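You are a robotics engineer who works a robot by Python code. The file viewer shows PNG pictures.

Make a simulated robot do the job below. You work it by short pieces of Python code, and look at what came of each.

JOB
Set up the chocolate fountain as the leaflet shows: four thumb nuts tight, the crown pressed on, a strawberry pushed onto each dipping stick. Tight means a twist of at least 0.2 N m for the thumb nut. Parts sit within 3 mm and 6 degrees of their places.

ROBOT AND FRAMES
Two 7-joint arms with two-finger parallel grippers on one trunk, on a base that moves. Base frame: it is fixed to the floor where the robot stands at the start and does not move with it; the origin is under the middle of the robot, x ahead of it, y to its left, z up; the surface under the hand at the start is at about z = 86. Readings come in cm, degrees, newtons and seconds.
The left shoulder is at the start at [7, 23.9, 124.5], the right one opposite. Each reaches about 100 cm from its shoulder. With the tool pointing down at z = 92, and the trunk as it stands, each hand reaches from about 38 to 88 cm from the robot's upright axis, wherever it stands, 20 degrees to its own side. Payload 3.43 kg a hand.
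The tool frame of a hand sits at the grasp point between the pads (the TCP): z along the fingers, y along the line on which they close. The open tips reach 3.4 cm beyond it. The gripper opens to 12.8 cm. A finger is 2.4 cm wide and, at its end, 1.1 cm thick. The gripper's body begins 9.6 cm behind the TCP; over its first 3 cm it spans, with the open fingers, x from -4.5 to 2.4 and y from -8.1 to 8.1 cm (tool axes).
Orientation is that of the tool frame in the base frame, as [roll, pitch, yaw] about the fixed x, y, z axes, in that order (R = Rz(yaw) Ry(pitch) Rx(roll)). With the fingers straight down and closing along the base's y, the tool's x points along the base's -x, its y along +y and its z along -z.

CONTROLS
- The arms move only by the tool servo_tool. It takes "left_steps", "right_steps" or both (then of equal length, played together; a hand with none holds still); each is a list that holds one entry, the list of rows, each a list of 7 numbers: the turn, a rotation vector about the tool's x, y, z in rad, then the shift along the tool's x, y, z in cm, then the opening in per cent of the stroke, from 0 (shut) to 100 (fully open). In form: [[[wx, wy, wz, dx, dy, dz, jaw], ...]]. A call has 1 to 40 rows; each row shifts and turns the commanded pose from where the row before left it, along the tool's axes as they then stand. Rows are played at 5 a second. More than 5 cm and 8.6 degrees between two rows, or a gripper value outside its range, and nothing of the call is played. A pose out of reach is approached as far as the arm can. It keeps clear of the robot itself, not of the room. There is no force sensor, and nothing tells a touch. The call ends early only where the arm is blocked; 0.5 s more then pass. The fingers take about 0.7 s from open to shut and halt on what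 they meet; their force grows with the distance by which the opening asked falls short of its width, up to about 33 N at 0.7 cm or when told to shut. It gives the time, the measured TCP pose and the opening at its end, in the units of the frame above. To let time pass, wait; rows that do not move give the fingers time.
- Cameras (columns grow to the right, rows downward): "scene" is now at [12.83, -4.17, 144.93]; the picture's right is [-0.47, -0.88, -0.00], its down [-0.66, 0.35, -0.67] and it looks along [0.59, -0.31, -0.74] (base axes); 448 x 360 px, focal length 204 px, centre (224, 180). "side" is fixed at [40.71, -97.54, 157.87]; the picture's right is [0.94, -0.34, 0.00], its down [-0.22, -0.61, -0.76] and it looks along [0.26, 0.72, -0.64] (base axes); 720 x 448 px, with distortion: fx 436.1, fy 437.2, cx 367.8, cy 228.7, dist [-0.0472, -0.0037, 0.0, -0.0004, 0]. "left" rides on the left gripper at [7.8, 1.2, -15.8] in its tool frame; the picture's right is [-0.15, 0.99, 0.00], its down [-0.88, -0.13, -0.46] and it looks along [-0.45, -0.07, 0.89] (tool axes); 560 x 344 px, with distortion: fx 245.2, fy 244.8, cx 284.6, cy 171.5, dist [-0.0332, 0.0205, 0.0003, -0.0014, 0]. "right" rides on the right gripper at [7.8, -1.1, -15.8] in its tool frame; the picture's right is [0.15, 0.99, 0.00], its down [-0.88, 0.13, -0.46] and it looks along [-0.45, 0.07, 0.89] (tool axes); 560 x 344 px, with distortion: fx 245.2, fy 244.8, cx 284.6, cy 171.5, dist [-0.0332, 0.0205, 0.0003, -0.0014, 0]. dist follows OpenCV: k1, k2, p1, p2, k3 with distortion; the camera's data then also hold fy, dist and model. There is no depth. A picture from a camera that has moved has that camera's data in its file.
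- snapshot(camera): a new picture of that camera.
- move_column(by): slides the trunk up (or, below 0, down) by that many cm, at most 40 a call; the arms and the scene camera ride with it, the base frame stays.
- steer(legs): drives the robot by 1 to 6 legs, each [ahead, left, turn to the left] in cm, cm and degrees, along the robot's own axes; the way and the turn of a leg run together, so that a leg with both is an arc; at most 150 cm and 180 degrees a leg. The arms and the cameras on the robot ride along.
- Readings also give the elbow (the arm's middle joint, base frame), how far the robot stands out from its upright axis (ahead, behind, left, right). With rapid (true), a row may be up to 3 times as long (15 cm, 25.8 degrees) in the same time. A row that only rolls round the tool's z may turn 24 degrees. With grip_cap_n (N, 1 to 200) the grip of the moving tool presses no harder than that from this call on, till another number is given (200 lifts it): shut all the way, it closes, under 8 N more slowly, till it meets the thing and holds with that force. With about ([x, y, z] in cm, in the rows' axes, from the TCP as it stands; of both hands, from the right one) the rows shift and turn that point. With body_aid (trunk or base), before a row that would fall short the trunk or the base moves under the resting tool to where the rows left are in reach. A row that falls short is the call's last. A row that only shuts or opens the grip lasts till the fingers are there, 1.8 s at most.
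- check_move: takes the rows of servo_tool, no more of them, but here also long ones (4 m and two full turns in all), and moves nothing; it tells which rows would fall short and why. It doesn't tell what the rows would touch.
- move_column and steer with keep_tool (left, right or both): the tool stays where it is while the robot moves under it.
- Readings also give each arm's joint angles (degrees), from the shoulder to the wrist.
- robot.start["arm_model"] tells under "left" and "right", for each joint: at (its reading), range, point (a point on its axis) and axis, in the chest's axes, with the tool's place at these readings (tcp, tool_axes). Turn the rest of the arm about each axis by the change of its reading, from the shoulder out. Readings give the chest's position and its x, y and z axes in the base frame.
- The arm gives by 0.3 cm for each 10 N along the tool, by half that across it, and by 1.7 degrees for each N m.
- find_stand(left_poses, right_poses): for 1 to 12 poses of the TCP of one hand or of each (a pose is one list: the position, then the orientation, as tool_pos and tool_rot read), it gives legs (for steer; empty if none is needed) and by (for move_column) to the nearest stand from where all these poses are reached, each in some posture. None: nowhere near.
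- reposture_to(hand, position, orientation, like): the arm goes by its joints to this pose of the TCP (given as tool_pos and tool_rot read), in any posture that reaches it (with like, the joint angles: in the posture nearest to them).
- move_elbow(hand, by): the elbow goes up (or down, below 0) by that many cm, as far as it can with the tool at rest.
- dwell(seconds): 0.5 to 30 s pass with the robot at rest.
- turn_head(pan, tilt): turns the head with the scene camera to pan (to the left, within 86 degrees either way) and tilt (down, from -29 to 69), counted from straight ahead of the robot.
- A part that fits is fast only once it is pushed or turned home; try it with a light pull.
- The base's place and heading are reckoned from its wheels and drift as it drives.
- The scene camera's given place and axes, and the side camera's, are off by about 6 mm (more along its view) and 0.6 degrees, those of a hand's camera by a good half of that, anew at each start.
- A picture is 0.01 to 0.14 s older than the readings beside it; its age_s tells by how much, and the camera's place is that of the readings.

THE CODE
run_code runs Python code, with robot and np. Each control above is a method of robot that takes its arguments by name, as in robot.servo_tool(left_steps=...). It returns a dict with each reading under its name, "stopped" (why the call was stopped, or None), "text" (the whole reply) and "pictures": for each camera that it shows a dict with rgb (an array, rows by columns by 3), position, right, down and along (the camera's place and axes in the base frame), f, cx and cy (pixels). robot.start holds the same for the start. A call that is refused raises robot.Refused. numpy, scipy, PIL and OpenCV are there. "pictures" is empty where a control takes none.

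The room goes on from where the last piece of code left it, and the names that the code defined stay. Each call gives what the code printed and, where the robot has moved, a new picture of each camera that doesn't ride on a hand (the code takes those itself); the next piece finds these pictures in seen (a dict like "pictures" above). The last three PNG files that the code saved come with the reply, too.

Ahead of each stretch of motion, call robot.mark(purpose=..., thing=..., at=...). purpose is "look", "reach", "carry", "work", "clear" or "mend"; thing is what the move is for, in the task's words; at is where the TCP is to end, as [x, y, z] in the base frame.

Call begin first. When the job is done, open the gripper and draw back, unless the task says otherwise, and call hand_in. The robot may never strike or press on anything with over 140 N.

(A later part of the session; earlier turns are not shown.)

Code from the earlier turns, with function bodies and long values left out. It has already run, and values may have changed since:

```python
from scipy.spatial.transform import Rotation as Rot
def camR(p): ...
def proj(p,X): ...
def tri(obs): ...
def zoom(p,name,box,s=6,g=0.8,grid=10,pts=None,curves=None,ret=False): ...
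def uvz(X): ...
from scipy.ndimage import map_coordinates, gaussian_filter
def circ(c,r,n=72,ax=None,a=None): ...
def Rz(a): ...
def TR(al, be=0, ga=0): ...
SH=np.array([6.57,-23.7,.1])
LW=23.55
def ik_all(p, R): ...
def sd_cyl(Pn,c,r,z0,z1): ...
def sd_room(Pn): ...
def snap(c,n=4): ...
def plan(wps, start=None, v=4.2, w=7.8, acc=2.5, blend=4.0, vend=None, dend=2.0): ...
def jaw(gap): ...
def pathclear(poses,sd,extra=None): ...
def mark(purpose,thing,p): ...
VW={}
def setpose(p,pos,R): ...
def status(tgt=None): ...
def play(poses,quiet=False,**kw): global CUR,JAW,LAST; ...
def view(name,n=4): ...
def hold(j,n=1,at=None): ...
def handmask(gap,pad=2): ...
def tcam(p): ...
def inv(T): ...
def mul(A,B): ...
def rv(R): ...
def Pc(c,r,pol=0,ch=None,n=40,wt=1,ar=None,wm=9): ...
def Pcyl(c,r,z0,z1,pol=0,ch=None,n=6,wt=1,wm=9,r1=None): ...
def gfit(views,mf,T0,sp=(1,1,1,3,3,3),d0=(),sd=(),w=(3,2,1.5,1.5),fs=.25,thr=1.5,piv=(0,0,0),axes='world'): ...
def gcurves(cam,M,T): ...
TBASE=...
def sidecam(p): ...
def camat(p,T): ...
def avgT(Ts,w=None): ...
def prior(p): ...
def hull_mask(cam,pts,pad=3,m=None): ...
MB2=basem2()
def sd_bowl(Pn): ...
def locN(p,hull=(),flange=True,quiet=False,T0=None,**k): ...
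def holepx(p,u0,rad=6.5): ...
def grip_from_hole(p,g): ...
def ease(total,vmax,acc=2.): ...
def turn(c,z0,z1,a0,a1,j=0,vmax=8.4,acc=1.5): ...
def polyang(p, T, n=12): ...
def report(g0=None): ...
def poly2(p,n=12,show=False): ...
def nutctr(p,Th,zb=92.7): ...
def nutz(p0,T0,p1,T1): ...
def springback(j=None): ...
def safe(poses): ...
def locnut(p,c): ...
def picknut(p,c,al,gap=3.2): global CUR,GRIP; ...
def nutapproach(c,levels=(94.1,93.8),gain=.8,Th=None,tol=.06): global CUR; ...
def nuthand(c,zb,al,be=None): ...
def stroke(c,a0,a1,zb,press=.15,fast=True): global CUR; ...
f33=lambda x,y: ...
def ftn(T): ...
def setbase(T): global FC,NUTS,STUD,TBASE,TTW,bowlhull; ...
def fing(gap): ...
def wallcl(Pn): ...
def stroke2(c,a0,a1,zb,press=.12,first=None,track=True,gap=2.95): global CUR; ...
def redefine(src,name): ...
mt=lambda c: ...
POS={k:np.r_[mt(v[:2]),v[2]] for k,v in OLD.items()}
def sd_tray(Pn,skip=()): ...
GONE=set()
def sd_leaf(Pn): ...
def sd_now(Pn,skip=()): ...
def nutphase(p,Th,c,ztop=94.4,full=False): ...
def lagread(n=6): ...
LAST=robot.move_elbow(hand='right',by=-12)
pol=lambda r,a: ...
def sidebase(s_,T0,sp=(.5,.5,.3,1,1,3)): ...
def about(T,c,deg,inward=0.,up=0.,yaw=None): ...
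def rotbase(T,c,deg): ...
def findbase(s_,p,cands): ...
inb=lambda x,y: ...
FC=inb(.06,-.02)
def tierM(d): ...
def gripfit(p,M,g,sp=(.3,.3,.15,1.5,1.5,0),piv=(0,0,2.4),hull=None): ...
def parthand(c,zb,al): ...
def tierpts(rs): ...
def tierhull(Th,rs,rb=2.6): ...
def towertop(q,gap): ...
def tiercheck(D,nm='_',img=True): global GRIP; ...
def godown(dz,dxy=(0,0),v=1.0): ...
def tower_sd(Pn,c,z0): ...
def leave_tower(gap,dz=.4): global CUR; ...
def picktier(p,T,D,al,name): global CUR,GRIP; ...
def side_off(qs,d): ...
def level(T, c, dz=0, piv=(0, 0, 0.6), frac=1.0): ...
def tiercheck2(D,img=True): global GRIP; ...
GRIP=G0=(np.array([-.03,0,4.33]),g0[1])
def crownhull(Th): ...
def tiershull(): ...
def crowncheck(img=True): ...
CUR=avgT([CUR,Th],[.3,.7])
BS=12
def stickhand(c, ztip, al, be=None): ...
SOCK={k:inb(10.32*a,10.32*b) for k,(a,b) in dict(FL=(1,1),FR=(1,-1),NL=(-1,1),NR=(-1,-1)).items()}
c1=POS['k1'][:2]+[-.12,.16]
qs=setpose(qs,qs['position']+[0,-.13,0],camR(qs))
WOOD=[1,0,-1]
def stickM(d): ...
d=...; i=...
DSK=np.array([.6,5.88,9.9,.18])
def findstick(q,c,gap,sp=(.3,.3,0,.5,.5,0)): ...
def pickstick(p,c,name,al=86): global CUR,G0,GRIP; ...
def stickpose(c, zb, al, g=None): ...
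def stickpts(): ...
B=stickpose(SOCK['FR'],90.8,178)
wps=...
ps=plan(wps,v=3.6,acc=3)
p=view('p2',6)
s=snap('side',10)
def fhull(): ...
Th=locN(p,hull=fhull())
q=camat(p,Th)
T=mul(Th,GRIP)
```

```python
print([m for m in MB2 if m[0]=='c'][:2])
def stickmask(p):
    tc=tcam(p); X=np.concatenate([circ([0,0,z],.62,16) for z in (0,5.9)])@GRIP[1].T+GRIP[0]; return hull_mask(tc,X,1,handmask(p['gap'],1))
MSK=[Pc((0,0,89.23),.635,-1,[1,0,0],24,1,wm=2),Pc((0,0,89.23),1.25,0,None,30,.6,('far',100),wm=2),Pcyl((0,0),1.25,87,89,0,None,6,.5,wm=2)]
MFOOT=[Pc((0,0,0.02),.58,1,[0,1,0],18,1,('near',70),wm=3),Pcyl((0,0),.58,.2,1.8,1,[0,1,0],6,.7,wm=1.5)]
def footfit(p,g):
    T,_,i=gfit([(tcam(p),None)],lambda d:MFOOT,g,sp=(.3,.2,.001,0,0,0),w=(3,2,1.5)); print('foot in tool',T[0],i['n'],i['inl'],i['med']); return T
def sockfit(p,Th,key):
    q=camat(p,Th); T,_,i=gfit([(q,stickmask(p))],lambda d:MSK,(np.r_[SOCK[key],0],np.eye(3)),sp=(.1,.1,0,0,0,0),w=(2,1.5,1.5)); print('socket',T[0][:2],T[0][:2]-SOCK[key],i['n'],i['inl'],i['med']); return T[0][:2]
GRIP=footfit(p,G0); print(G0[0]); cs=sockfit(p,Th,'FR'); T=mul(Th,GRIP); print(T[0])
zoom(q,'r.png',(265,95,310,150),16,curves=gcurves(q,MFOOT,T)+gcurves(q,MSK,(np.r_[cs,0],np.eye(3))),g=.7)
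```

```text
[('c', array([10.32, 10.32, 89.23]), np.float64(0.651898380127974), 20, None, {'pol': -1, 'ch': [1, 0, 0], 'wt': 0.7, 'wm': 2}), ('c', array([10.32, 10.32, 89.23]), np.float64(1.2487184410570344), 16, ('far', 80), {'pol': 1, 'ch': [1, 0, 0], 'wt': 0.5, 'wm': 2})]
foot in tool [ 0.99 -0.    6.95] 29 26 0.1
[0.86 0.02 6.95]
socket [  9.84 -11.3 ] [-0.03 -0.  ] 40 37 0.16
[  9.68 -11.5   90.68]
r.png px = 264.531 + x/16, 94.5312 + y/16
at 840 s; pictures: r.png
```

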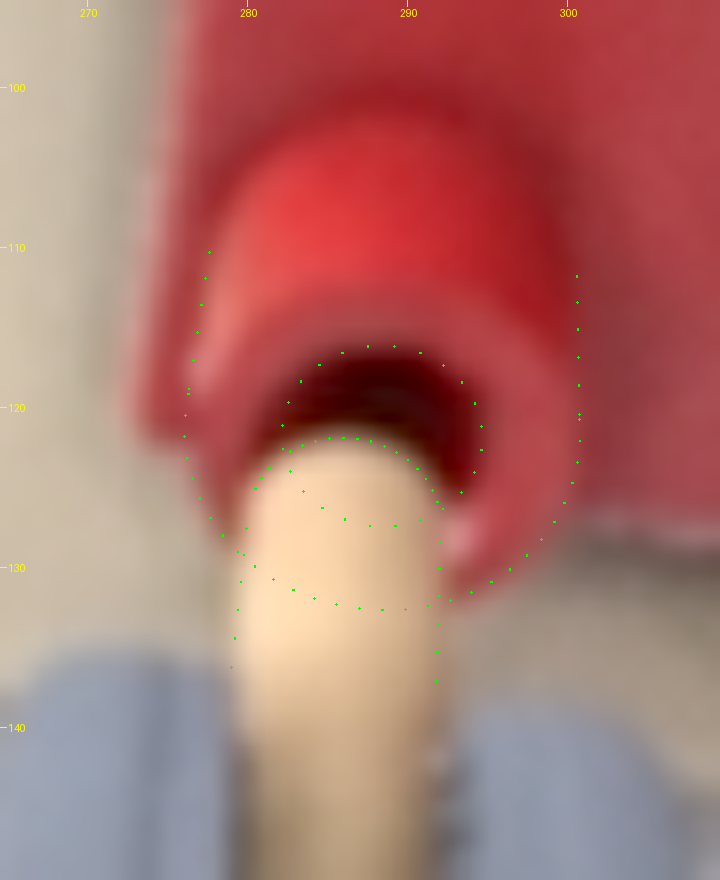

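```python
def stickcheck(key,img=True,side=False,foot=True):
    global GRIP
    p=view('_',6); Th=locN(p,hull=fhull()); q=camat(p,Th)
    if foot: GRIP=footfit(p,GRIP)
    cs=sockfit(p,Th,key); T=mul(Th,GRIP); print('foot',T[0],'off',T[0][:2]-cs,'tilt',rv(T[1])[:2])
    if img: zoom(q,'r.png',(262,105,312,215),9,curves=gcurves(q,MFOOT+stickM(DSK)[1:],T)+gcurves(q,MSK,(np.r_[cs,0],np.eye(3))),g=.7)
    if side:
        qs=sidecam(snap('side',10)); u=proj(qs,np.r_[cs,89.2])[0]; x0,y0=int(u[0])-15,int(u[1])-22
        zoom(qs,'s.png',(x0,y0,x0+30,y0+36),22,grid=0,g=.8,curves=[proj(qs,circ([*cs,89.23],r,20)) for r in (.64,1.25)]+[proj(qs,circ(T[0]+[0,0,z],.58,12)) for z in (0,2)])
    return Th,T,cs
GRIP=(GRIP[0],GRIP[1])
godown(89.55-T[0][2],cs-T[0][:2],v=.5); Th,T,cs=stickcheck('FR',side=True)
```

```text
hand-prior [-0.17 -0.16  0.15] [0.   0.06 0.12] hand-cmd [-0.03 -0.19 -0.09] [-0.35 -0.1   0.09] 68 0.22
foot in tool [ 0.98 -0.    6.95] 30 27 0.12
socket [  9.84 -11.28] [-0.03  0.01] 32 26 0.19
foot [  9.89 -11.35  89.56] off [ 0.05 -0.06] tilt [-0.35  0.2 ]
r.png px = 261.556 + x/9, 104.556 + y/9
s.png px = 406.523 + x/22, 167.523 + y/22
at 841 s; pictures: scene, side, r.png, s.png
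```

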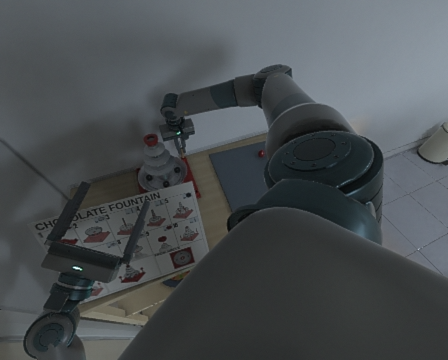

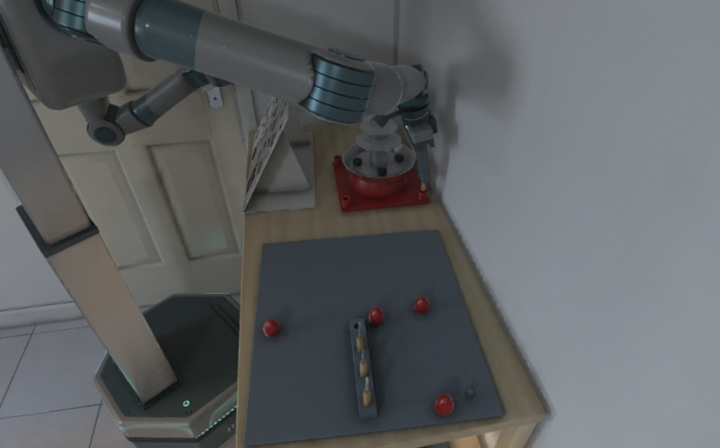

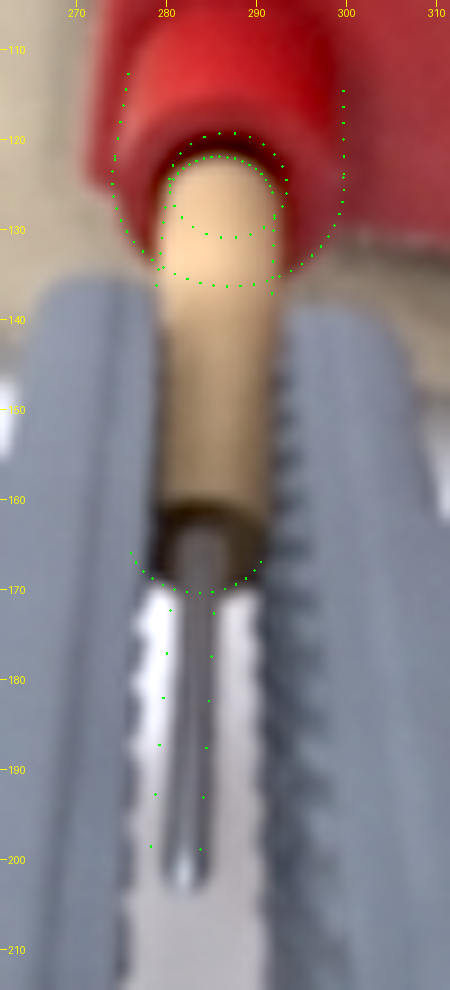

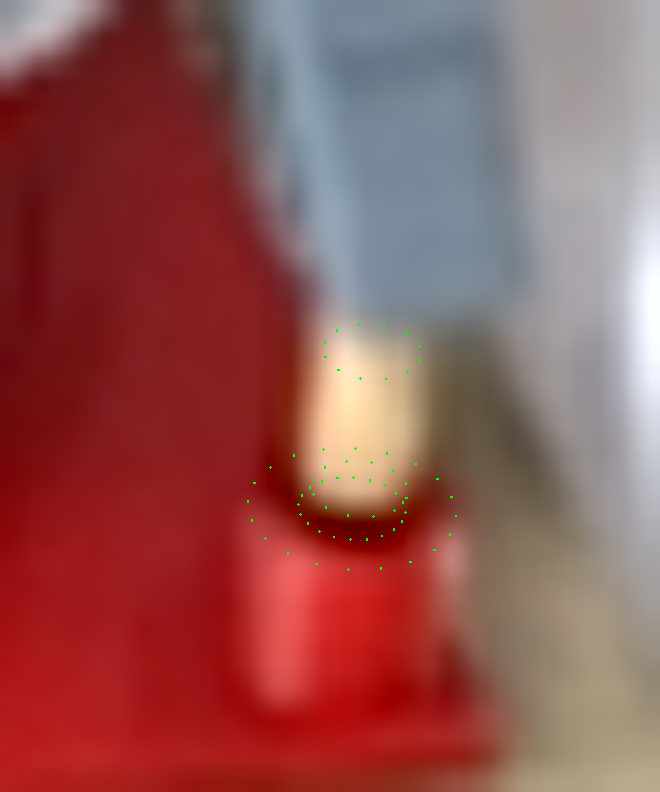

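```python
def tippx(p):
    g=gaussian_filter(p['rgb'].mean(-1),.8); return [round(float(x),1) for x in (g[150:215,281:285].mean(1)[::4])]
def stickslip(p0,p1):
    a=p0['rgb'].mean(-1); b=p1['rgb'].mean(-1); out=[]
    for y0,y1 in ((152,176),(190,210)):
        A=np.gradient(gaussian_filter(a[y0-4:y1+4,279:289],.7),axis=0); B=np.gradient(gaussian_filter(b[y0-4:y1+4,279:289],.7),axis=0)
        c=[(A[4:-4]*B[4+k:B.shape[0]-4+k]).sum()/np.sqrt((A[4:-4]**2).sum()*(B[4+k:B.shape[0]-4+k]**2).sum()) for k in range(-4,5)]; k=int(np.argmax(c)); 
        out.append(round(k-4+(0 if k in (0,8) else .5*(c[k-1]-c[k+1])/(c[k-1]-2*c[k]+c[k+1])),2))
    return out
pa=VW['_']; e=np.r_[cs-T[0][:2],0]; z0=T[0][2]
play([(CUR[0]+e*t+[0,0,z],CUR[1],0) for t,z in ((.9,-.1),(1,-.35),(1,-.6),(1,-.8))],quiet=True); Th,T,_=stickcheck('FR',foot=False); sl=stickslip(pa,VW['_']); print('slip px',sl)
if T[0][2]<z0-.62 and max(map(abs,sl))<.8:
    godown(86.85-T[0][2],v=.7); Th,T,_=stickcheck('FR',foot=False); print('slip px',stickslip(pa,VW['_']))
```

```text
hand-prior [-0.18 -0.12  0.04] [0.03 0.07 0.07] hand-cmd [-0.07 -0.19 -0.11] [-0.33 -0.2   0.07] 53 0.23
socket [  9.84 -11.29] [-0.02  0.  ] 18 9 0.33
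foot [  9.81 -11.27  88.74] off [-0.04  0.02] tilt [-0.42  0.1 ]
r.png px = 261.556 + x/9, 104.556 + y/9
slip px [np.float64(0.02), np.float64(0.0)]
hand-prior [-0.1  -0.07  0.05] [0.02 0.1  0.04] hand-cmd [-0.08 -0.23 -0.  ] [-0.39 -0.28  0.06] 51 0.26
socket [  9.88 -11.29] [ 0.02 -0.  ] 8 7 0.13
foot [  9.8  -11.33  86.95] off [-0.08 -0.03] tilt [-0.52  0.1 ]
r.png px = 261.556 + x/9, 104.556 + y/9
slip px [np.float64(0.01), np.float64(0.04)]
at 844 s; pictures: scene, side, r.png
```

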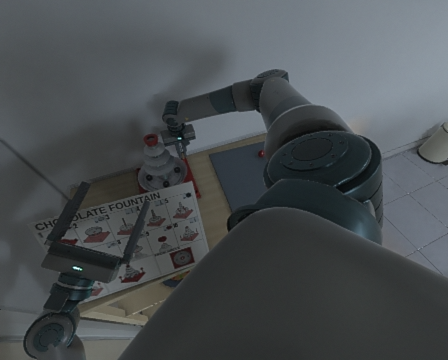

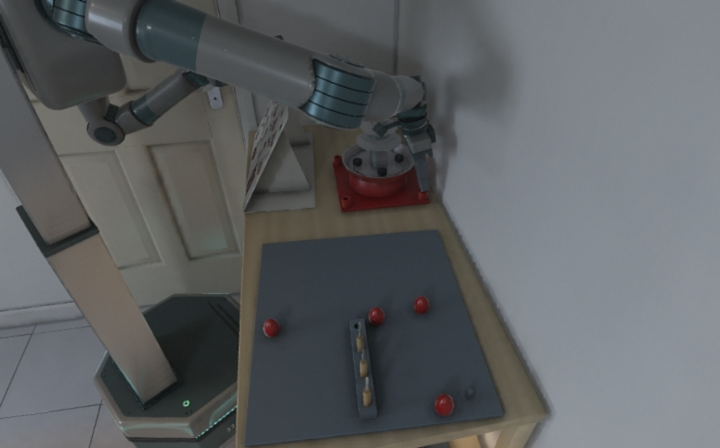

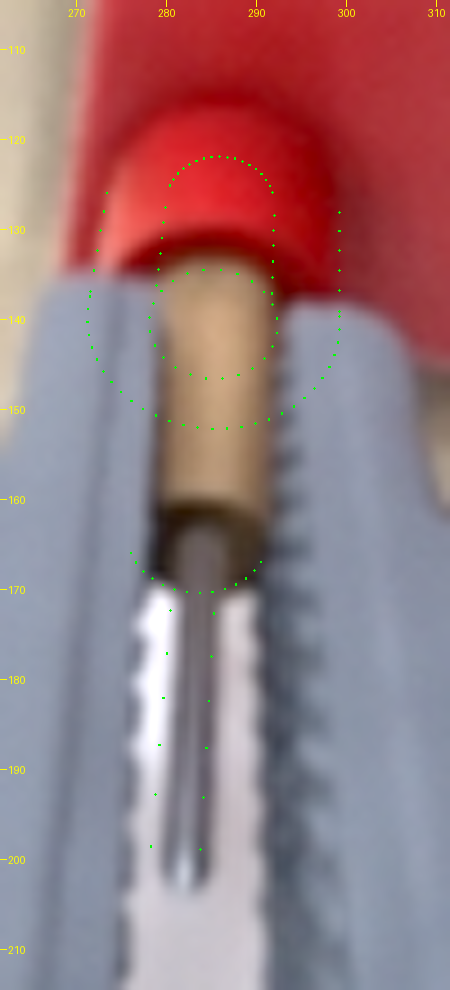

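```python
mark('work','dipping stick',CUR[0]-[0,0,.3])
godown(-.6,[.03,.03],v=.25); Th,T,_=stickcheck('FR',foot=False); print('slip px',stickslip(pa,VW['_']))
```

```text
hand-prior [-0.14 -0.1   0.02] [0.03 0.09 0.06] hand-cmd [-0.11 -0.24  0.58] [-0.45 -0.23 -0.07] 52 0.25
socket [  9.88 -11.29] [0.02 0.  ] 8 7 0.14
foot [  9.8  -11.31  86.94] off [-0.08 -0.02] tilt [-0.54  0.18]
r.png px = 261.556 + x/9, 104.556 + y/9
slip px [np.float64(0.02), np.float64(0.18)]
at 845 s; pictures: scene, side, r.png
```

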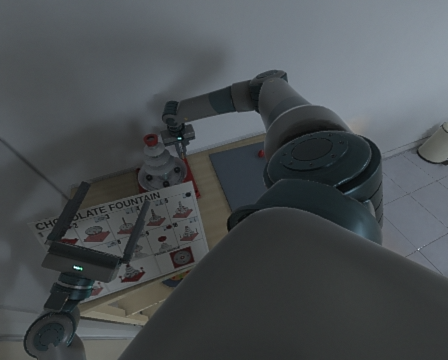

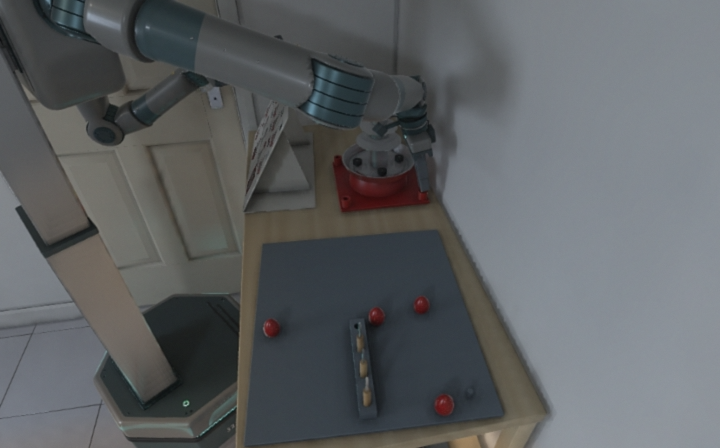

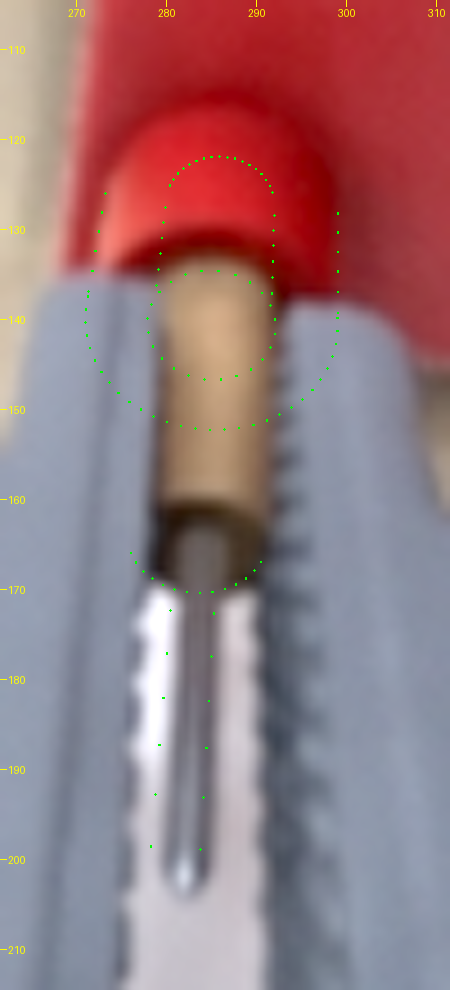

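```python
godown(.68+.24,v=.35); Th,T,_=stickcheck('FR',foot=False,img=False); print('slip px',stickslip(pa,VW['_']))
```

```text
hand-prior [-0.19 -0.11  0.03] [0.04 0.08 0.07] hand-cmd [-0.02 -0.18 -0.36] [-0.57 -0.08 -0.02] 51 0.28
socket [  9.89 -11.3 ] [ 0.03 -0.01] 8 5 0.25
foot [  9.87 -11.26  86.91] off [-0.02  0.04] tilt [-0.5   0.39]
slip px [np.float64(0.53), np.float64(1.11)]
at 846 s; pictures: scene, side
```

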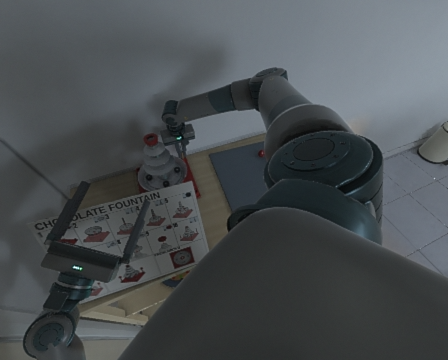

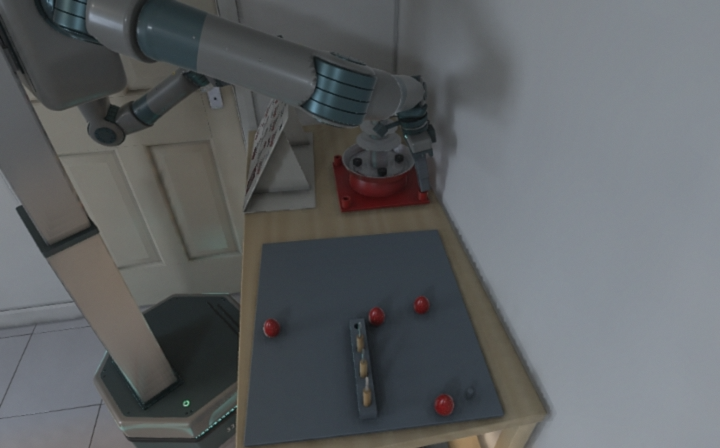

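```python
PLACED={}
def sd_placed(Pn,skip=()):
    L=[np.full(Pn.shape[:-1],99.)]
    for k,v in PLACED.items():
        if k in skip: continue
        L+=[sd_cyl(Pn,SOCK[k],.62,86,92.9),sd_cyl(Pn,SOCK[k],.2,86,96.9)]
        if v=='berry': L.append(sd_cyl(Pn,SOCK[k],1.65,93.3,98.6))
    return np.minimum.reduce(L)
def sd_now(Pn,skip=()): return np.minimum.reduce([sd_room(Pn),sd_tray(Pn,skip),tower_sd(Pn,FC,92.03),sd_bowl(Pn),sd_placed(Pn,skip)])
def letgo(key,dz,gap=2.7):
    global CUR
    dn=(CUR[0]+[0,0,dz],CUR[1]); mark('clear','dipping stick',dn[0]+[0,0,8]); play([(*dn,0),(*dn,jaw(gap))],quiet=True); PLACED[key]='stick'
    p=view('rest_'+key,6); Th=locN(p,hull=fhull()); CUR=avgT([CUR,Th],[.3,.7]); q=camat(p,Th)
    T,_,i=gfit([(q,handmask(p['gap'],0))],lambda d:stickM(DSK),(np.r_[SOCK[key],86.85],np.eye(3)),sp=(.05,.05,.2,3,3,0),piv=(0,0,1.2),w=(3,2,1.5)); print('stick rests',T[0],rv(T[1]),i['n'],i['inl'],i['med'])
    zoom(q,'s.png',(255,110,315,215),8,curves=gcurves(q,stickM(DSK),T),g=.7)
letgo('FR',-.24)
c2=POS['k2'][:2]+[-.14,.03]
wps=[(CUR[0]+[0,0,8.5],CUR[1],jaw(2.9),1.5),(*stickhand(SOCK['FR']+[-4,-12],101.5,160),jaw(3),6),(*stickhand(c2+[.3,3],101.5,87),jaw(3.4),3),(*stickhand(c2,97.1,86),jaw(3.4))]
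ps=plan(wps); print(pathclear(ps,sd_now))
mark('reach','dipping stick',stickhand(c2,90.4,86)[0]); play(safe(ps))
p=view('p1',6); q=camat(p,prior(p)); T=findstick(q,c2,p['gap'],sp=(.3,.3,0,0,0,0))
zoom(q,'r.png',(250,80,320,200),7,curves=gcurves(q,stickM(DSK),T),g=.7)
```

```text
hand-prior [-0.18 -0.05 -0.01] [0.02 0.09 0.06] hand-cmd [-0.07 -0.17 -0.15] [-0.1  -0.24  0.  ] 54 0.32
stick rests [  9.82 -11.29  86.68] [-0.1   2.67  0.  ] 27 17 0.27
s.png px = 254.562 + x/8, 109.562 + y/8
[ 0.6  1.   1.7  3.   5.2  6.5  8.1  9.4 10.8 12.3 13.2 11.9 11.   8.2  6.2  4.1  2.   1.4]
t=851.8 stop=None read tips [-14.65 -56.16  97.26] ori [86.1 12.1  0.3] gap 3.36 q [58.3, 112.1, -102.0, 104.6, -101.1, 53.9, -52.3] elbow [-38. -58. 147.] chest z 140.47
   read-cmd [ 0.22 -0.03  0.15] rot [-0.08  0.3   0.04] | cam-cmd [0.09 0.02 0.29] rot [-0.3   0.41  0.17]
stick [-14.92 -55.9   91.5 ] [0. 0. 0.] 31 30 0.12
r.png px = 249.571 + x/7, 79.5714 + y/7
at 852 s; pictures: scene, side, s.png, r.png
```

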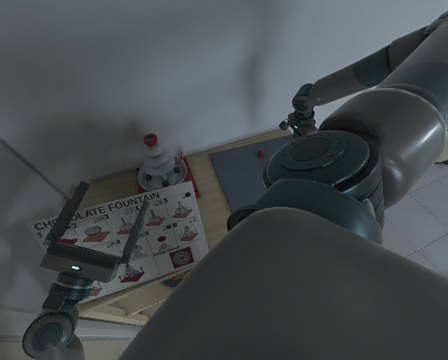

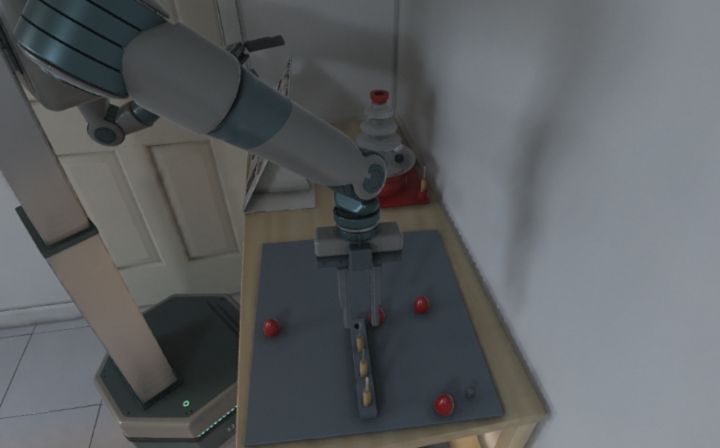

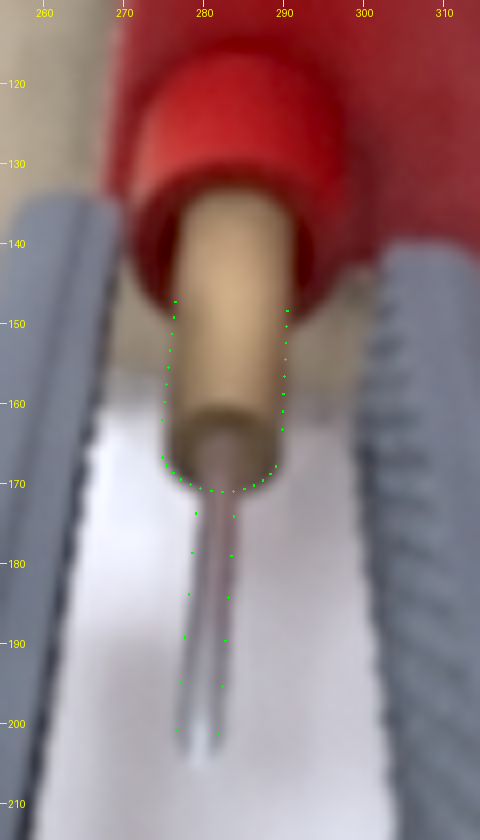

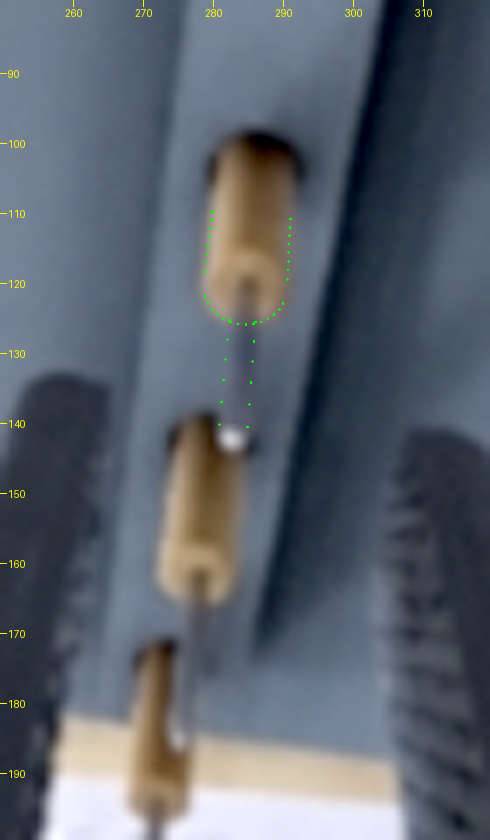

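```python
pickstick(VW['p1'],T[0][:2]+[0,.08],'k2')
def armopts(P_,R_,q0=None):
    cT=np.array([-71.15,-2.33,140.5]); Rc=Rz(35); qq,el=ik_all(Rc.T@(P_-cT),Rc.T@R_); el=el@Rc.T+cT; w=P_-LW*R_[:,2]; t=np.linspace(0,1,25); sh=cT+Rc@SH
    for a,e in zip(qq,el):
        if a[1]>15 and a[5]>0 and a[2]<0 and e[2]>118:
            F_=w+(e-w)*t[:,None]; U_=sh+(e-sh)*t[:,None]
            print(a.round(),e.round(),'forearm axis to tower %.1f'%tower_sd(F_,FC,92.03).min(),'to leaflet %.1f'%min(sd_leaf(F_).min(),sd_leaf(U_).min()))
print(LW); armopts(*stickpose(SOCK['FL'],86.7,180))
```

```text
[3.9 3.9 3.4 2.2 1.  0.5]
t=853.4 stop=None read tips [-15.03 -56.09  90.17] ori [86.1 12.   0.2] gap 2.48 q [56.9, 105.2, -110.7, 99.8, -104.2, 44.0, -47.2] elbow [-34. -57. 144.] chest z 140.1
   read-cmd [-0.08  0.   -0.18] rot [0.01 0.2  0.06] | cam-cmd [-0.08  0.1  -0.16] rot [-0.03  0.23  0.07]
stick [-14.99 -56.01  91.5 ] [-0.1  -0.19  0.  ] 33 25 0.25
handle in tool [-0.24  0.03  2.1 ]
s.png px = 254.556 + x/9, 109.556 + y/9
t=854.4 stop=None read tips [-14.99 -56.05  90.18] ori [86.2 12.   0.3] gap 1.07 q [56.8, 105.1, -110.5, 99.7, -104.1, 44.1, -47.2] elbow [-34. -57. 144.] chest z 140.1
   read-cmd [-0.03  0.04 -0.17] rot [0.02 0.29 0.14] | cam-cmd [ 0.11  0.07 -0.  ] rot [0.07 0.25 0.23]
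gap 1.07
r.png px = 254.556 + x/9, 109.556 + y/9
23.55
[  93.   27. -146.   66.  -74.   39. -109.] [-10. -10. 140.] forearm axis to tower 9.2 to leaflet 24.6
[  91.   29. -141.   66.  -79.   42. -108.] [-10. -11. 139.] forearm axis to tower 9.1 to leaflet 24.5
[  90.   31. -135.   66.  -83.   45. -107.] [-10. -12. 138.] forearm axis to tower 8.9 to leaflet 24.4
[  88.   32. -130.   66.  -88.   48. -107.] [-10. -13. 137.] forearm axis to tower 8.7 to leaflet 24.2
[  85.   34. -124.   66.  -92.   51. -107.] [-10. -14. 136.] forearm axis to tower 8.5 to leaflet 23.9
[  83.   35. -118.   66.  -95.   54. -107.] [-10. -15. 134.] forearm axis to tower 8.2 to leaflet 23.5
[  80.   36. -112.   66.  -99.   57. -108.] [-10. -16. 133.] forearm axis to tower 8.0 to leaflet 23.0
[  77.   37. -106.   66. -103.   60. -108.] [-10. -17. 132.] forearm axis to tower 7.7 to leaflet 22.4
[  74.   37. -100.   66. -106.   63. -109.] [-11. -17. 130.] forearm axis to tower 7.4 to leaflet 21.6
[  71.   38.  -94.   66. -110.   66. -110.] [-11. -18. 129.] forearm axis to tower 7.1 to leaflet 20.6
[  68.   38.  -88.   66. -113.   68. -111.] [-11. -18. 127.] forearm axis to tower 6.8 to leaflet 19.6
[  65.   38.  -82.   66. -117.   71. -113.] [-12. -18. 126.] forearm axis to tower 6.5 to leaflet 18.6
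[  62.   37.  -75.   66. -120.   74. -114.] [-12. -18. 124.] forearm axis to tower 6.2 to leaflet 17.5
[  59.   36.  -69.   66. -124.   76. -116.] [-13. -18. 123.] forearm axis to tower 5.8 to leaflet 16.4
[  56.   35.  -63.   66. -128.   79. -118.] [-14. -18. 122.] forearm axis to tower 5.5 to leaflet 15.2
[  54.   34.  -57.   66. -131.   81. -120.] [-14. -18. 120.] forearm axis to tower 5.2 to leaflet 14.0
[  51.   33.  -52.   66. -135.   83. -122.] [-15. -18. 119.] forearm axis to tower 4.9 to leaflet 12.7
at 854 s; pictures: scene, side, s.png, r.png
```

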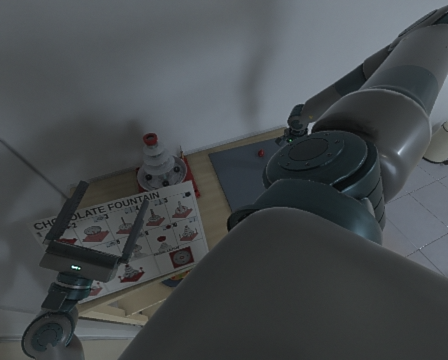

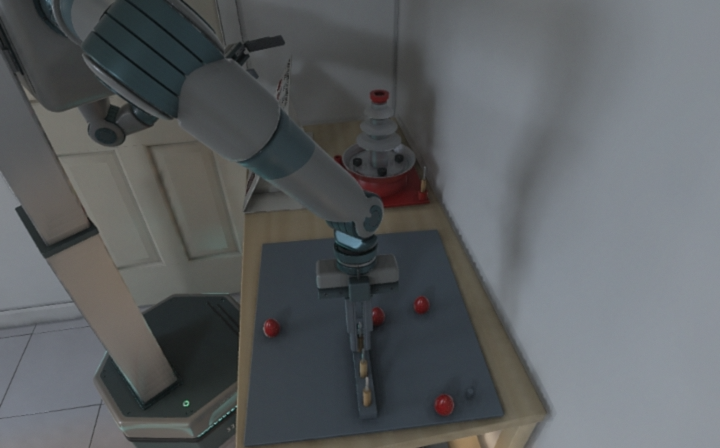

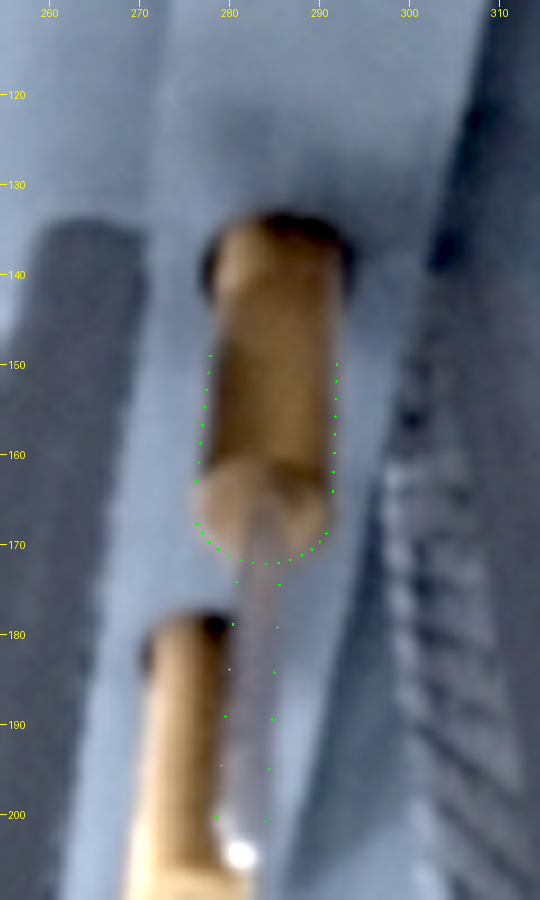

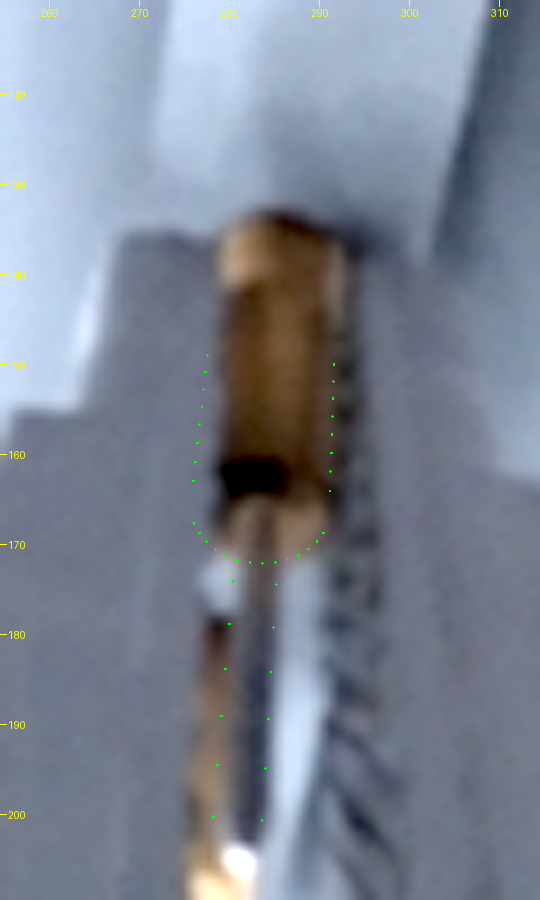

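```python
GRIP=(GRIP[0]+[.13,-.02,0],GRIP[1]); B=stickpose(SOCK['FL'],94.5,180)
wps=[(CUR[0]+[0,0,3.2],CUR[1],0,.5),(CUR[0]+[.5,2,9],CUR[1],0,4),(*stickpose(np.array([9,-13]),100,165),0,8),(*stickpose(SOCK['FL']+[-.3,-1.5],99.5,180),0,4),(*B,0)]
ps=plan(wps,v=3.8,acc=3); print(pathclear([(a,b,jaw(1.1)) for a,b,_ in ps],sd_now,stickpts()))
mark('carry','dipping stick',stickpose(SOCK['FL'],86.9,180)[0]); play(safe(ps))
el=uvz(np.array(LAST['right_elbow']))
if el[2]<135: LAST=robot.move_elbow(hand='right',by=float(round(138-el[2]))); status((*CUR,0))
Th,T,cs=stickcheck('FL')
s=snap('side',6); zoom(sidecam(s),'s.png',(300,20,480,220),5,grid=0,g=.8)
```

```text
[-1.5 -0.   3.1  5.9  5.8  6.2  7.6 10.1 12.  12.  10.6  9.3  8.   6.8  5.5  3.2  3.4  3.3  3.1  3.   2.9  2.7  2.6  2.6]
t=859.8 stop=None read tips [10.77  9.27 98.21] ori [-179.9   12.3    0.3] gap 1.07 q [71.6, 41.5, -82.2, 75.0, -114.0, 78.0, -109.5] elbow [-10. -20. 130.] chest z 140.41
   read-cmd [-0.02 -0.08 -0.  ] rot [ 0.11 -0.37  0.04] | cam-cmd [ 0.12 -0.14 -0.04] rot [ 0.08 -0.29 -0.06]
t=861.3 stop=None read tips [10.78  9.31 98.26] ori [180.   12.1   0.3] gap 1.07 q [88.3, 39.7, -113.2, 74.9, -97.8, 62.6, -105.0] elbow [ -9. -19. 138.] chest z 140.42
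   read-cmd [ 0.   -0.04  0.05] rot [ 0.11 -0.17 -0.06] | cam-cmd [ 0.24 -0.1  -0.01] rot [ 0.1  -0.28 -0.06]
hand-prior [-0.08 -0.07 -0.01] [-0.03  0.02 -0.13] hand-cmd [ 0.04 -0.14  0.01] [ 0.07 -0.2  -0.19] 82 0.23
foot in tool [0.85 0.03 6.99] 27 22 0.13
socket [10.6   9.37] [-0.    0.03] 64 42 0.26
foot [10.74  9.21 94.53] off [ 0.14 -0.15] tilt [-0.11 -0.21]
r.png px = 261.556 + x/9, 104.556 + y/9
s.png px = 299.6 + x/5, 19.6 + y/5
at 861 s; pictures: scene, side, r.png, s.png
```

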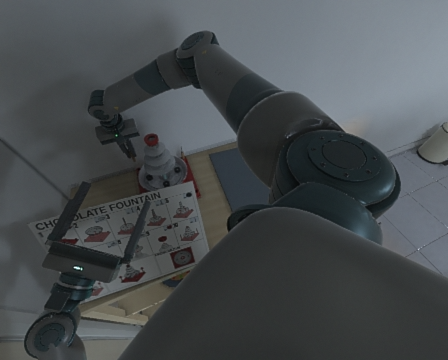

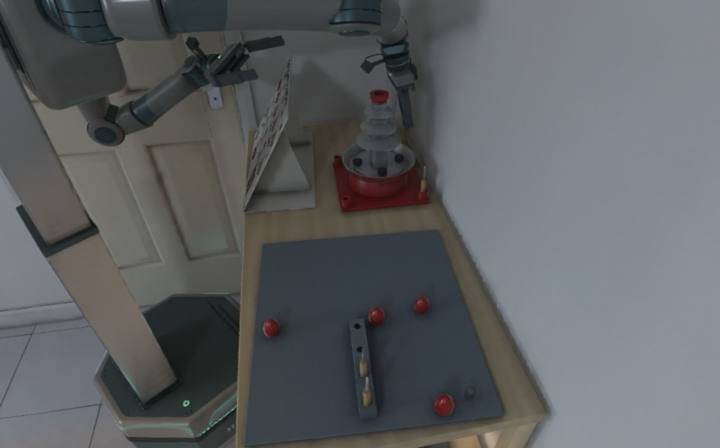

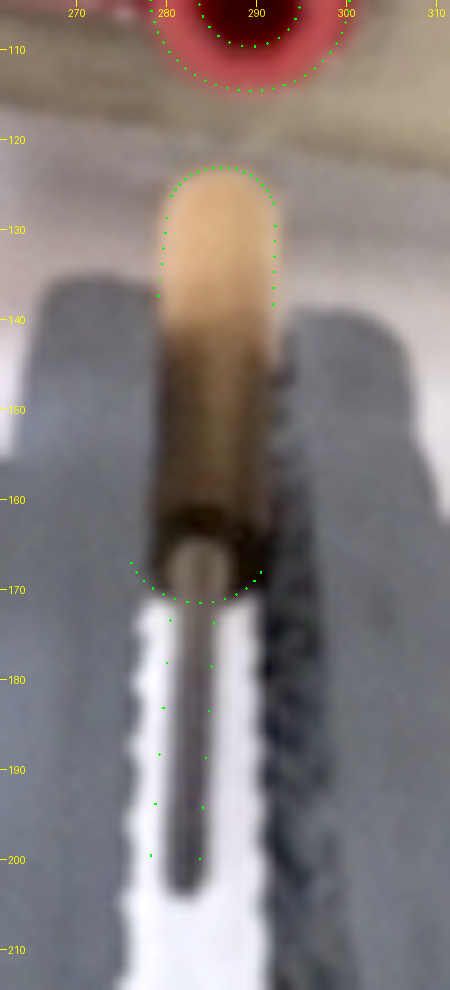

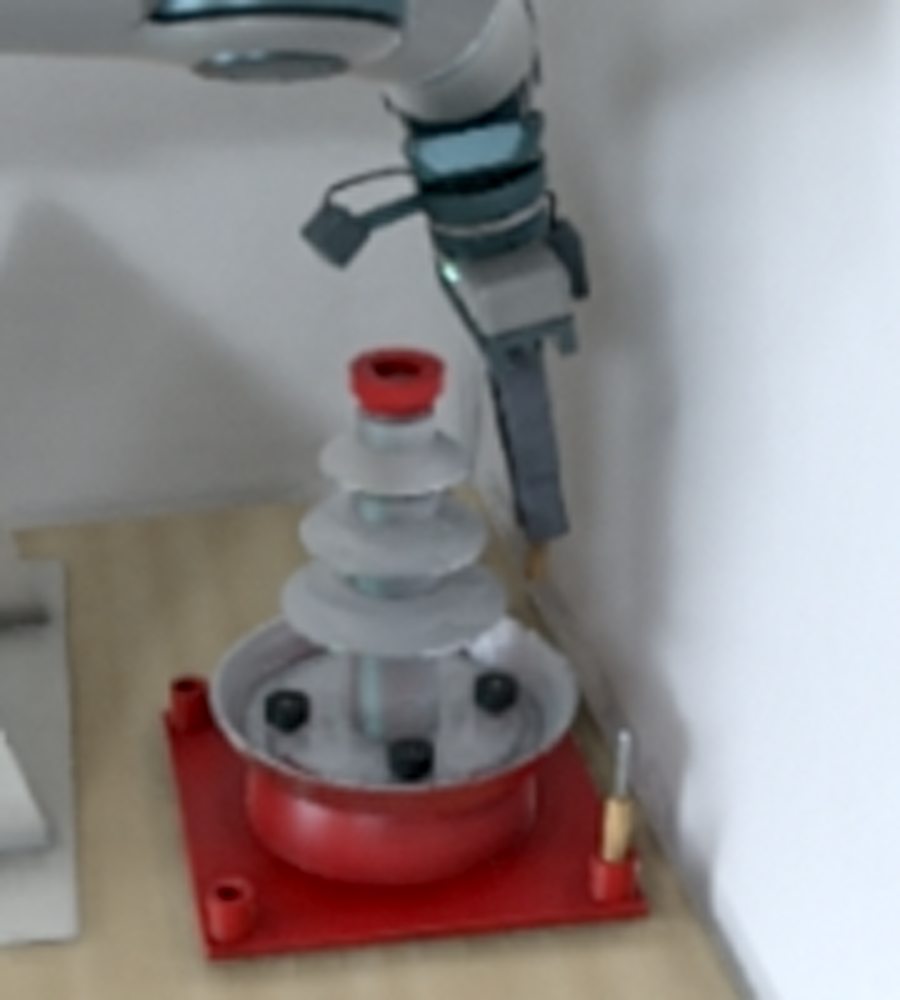

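```python
def approach_socket(key,Th,T,cs):
    godown(89.85-T[0][2],cs-T[0][:2],v=1.6); Th,T,cs=stickcheck(key,img=False)
    if np.linalg.norm(cs-T[0][:2])>.1: godown(89.55-T[0][2],.9*(cs-T[0][:2]),v=.3); Th,T,cs=stickcheck(key,img=False)
    return Th,T,cs
def insert_stick(key,Th,T,cs):
    pa=VW['_']; e=np.r_[cs-T[0][:2],0]; z0=T[0][2]; base=(Th[0]-CUR[0])[2]; D=z0-88.75
    play([(CUR[0]+e*t+[0,0,-z*D],CUR[1],0) for t,z in ((.85,.15),(.9,.45),(.9,.75),(.9,1))],quiet=True); Th,T,_=stickcheck(key,foot=False); sl=stickslip(pa,VW['_']); print('slip px',sl)
    if T[0][2]>88.93 or max(map(abs,sl))>.9: print('CAUGHT?'); return None
    mark('work','dipping stick',CUR[0]-[0,0,1.8]); d1=87.1-T[0][2]
    play([(CUR[0]+[0,0,z],CUR[1],0) for z in list(d1*ease(abs(d1),.7,1.5)[:-1])+[d1,d1-.3,d1-.55,d1-.75]],quiet=True); Th,T,_=stickcheck(key,foot=False); print('slip px',stickslip(pa,VW['_']))
    z1=T[0][2]; df=(Th[0]-CUR[0])[2]-base; print('press N',df*33)
    godown(df+.2,v=.35); Th,T,_=stickcheck(key,foot=False); pull=base-(Th[0]-CUR[0])[2]; print('pull N',pull*33,'rose',T[0][2]-z1,'slip px',stickslip(pa,VW['_']))
    return pull,T[0][2]-z1
Th,T,cs=approach_socket('FL',Th,T,cs); status()
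q=camat(VW['_'],Th); zoom(q,'r.png',(262,105,312,160),14,curves=gcurves(q,MFOOT,T)+gcurves(q,MSK,(np.r_[cs,0],np.eye(3))),g=.7)
s=snap('side',6); zoom(sidecam(s),'s.png',(300,20,480,220),5,grid=0,g=.8)
```

```text
hand-prior [-0.14 -0.12  0.07] [-0.03  0.03 -0.11] hand-cmd [ 0.08 -0.2   0.18] [ 0.07 -0.18 -0.14] 58 0.13
foot in tool [0.86 0.05 6.99] 26 23 0.12
socket [10.54  9.38] [-0.06  0.05] 39 24 0.23
foot [10.63  9.32 90.02] off [ 0.09 -0.06] tilt [-0.09 -0.2 ]
hand-prior [-0.06 -0.16  0.06] [ 0.01  0.01 -0.01] hand-cmd [ 0.12 -0.14  0.09] [ 0.09 -0.17 -0.07] 55 0.21
foot in tool [0.85 0.05 6.99] 30 24 0.14
socket [10.53  9.38] [-0.07  0.04] 32 19 0.15
foot [10.6   9.44 89.46] off [0.07 0.07] tilt [-0.07 -0.21]
t=863.6 stop=None read tips [10.78  9.6  93.05] ori [180.   12.    0.3] gap 1.07 q [83.4, 37.6, -113.3, 70.7, -99.3, 58.7, -105.2] elbow [-10. -17. 135.] chest z 140.42
r.png px = 261.536 + x/14, 104.536 + y/14
s.png px = 299.6 + x/5, 19.6 + y/5
at 864 s; pictures: scene, side, r.png, s.png
```

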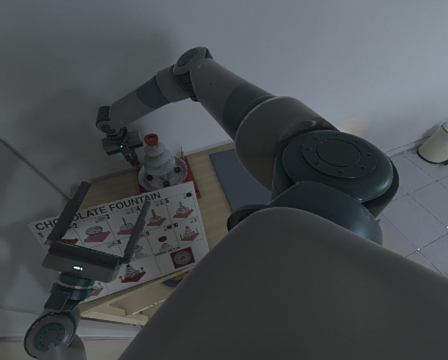

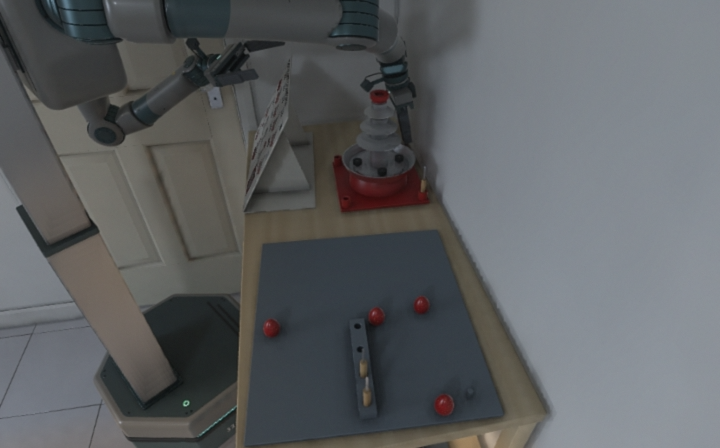

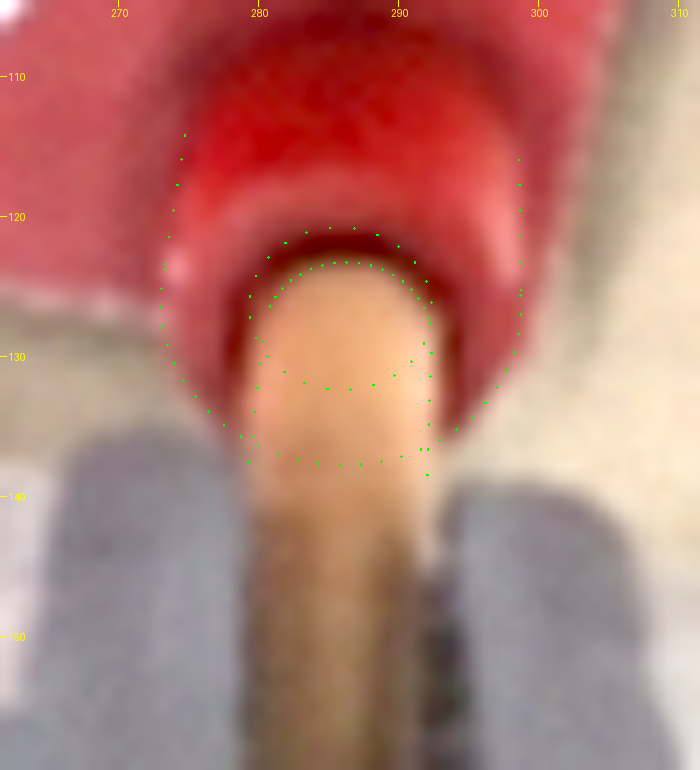

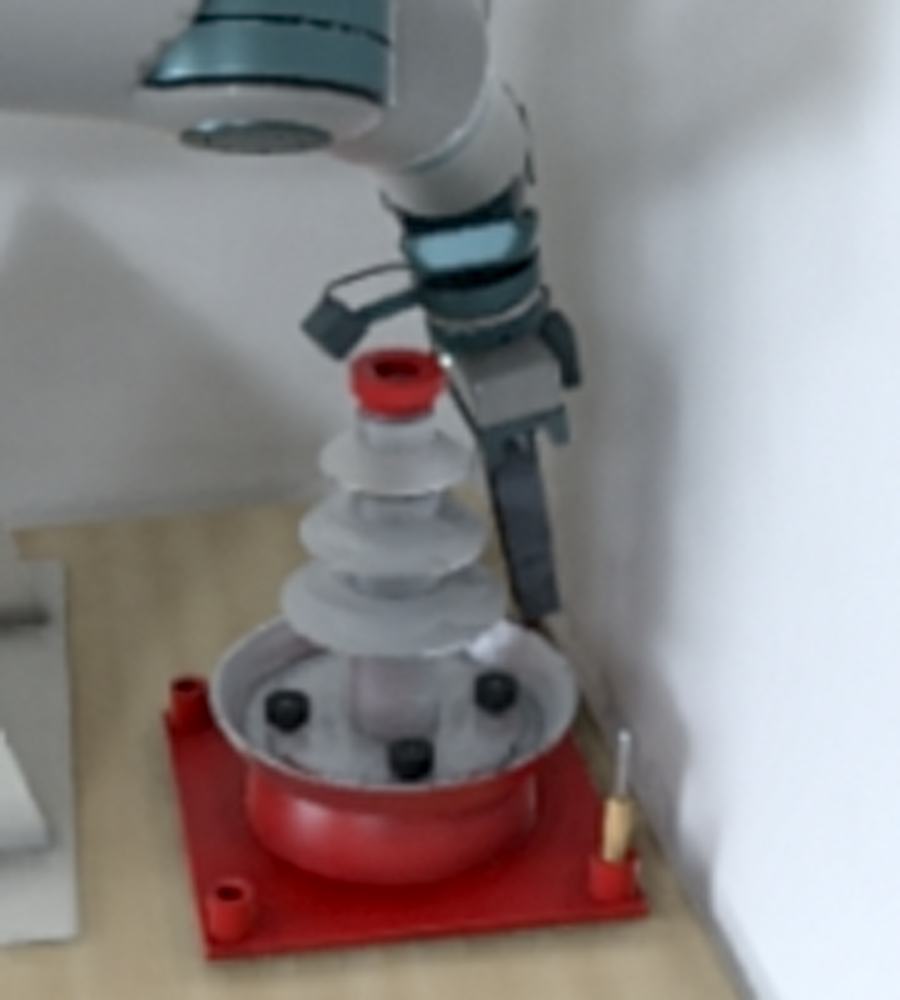

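```python
r=insert_stick('FL',Th,T,np.array([10.55,9.375])); print(r); status()
```

```text
hand-prior [-0.16 -0.02  0.03] [-0.01  0.06 -0.03] hand-cmd [ 0.11 -0.07  0.07] [-0.04 -0.42 -0.1 ] 48 0.14
socket [10.53  9.4 ] [-0.07  0.06] 20 13 0.33
foot [10.58  9.44 88.74] off [0.05 0.04] tilt [-0.37 -0.29]
r.png px = 261.556 + x/9, 104.556 + y/9
slip px [np.float64(0.12), np.float64(-0.04)]
hand-prior [-0.1  -0.08  0.05] [-0.01  0.07 -0.02] hand-cmd [ 0.08 -0.1   0.6 ] [ 0.1  -0.68  0.01] 45 0.17
socket [10.61  9.39] [0.01 0.06] 7 7 0.01
foot [10.58  9.42 86.88] off [-0.04  0.03] tilt [-0.48 -0.6 ]
r.png px = 261.556 + x/9, 104.556 + y/9
slip px [np.float64(-0.09), np.float64(0.0)]
press N 16.866696503243176
hand-prior [-0.13 -0.05 -0.04] [-0.    0.06 -0.03] hand-cmd [ 0.12 -0.1  -0.12] [ 0.02 -0.29 -0.05] 44 0.18
socket [10.62  9.37] [0.02 0.04] 6 4 0.13
foot [10.57  9.41 86.87] off [-0.05  0.04] tilt [-0.22 -0.23]
r.png px = 261.556 + x/9, 104.556 + y/9
pull N 6.905924829685844 rose -0.013929589230386341 slip px [np.float64(-0.09), np.float64(-0.02)]
(np.float64(0.20927044938441952), np.float64(-0.013929589230386341))
t=867.5 stop=None read tips [10.71  9.44 90.52] ori [-179.9   12.2    0.4] gap 1.07 q [81.0, 36.6, -113.3, 68.5, -100.2, 56.9, -105.3] elbow [-10. -16. 133.] chest z 140.41
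at 867 s; pictures: scene, side, r.png
```

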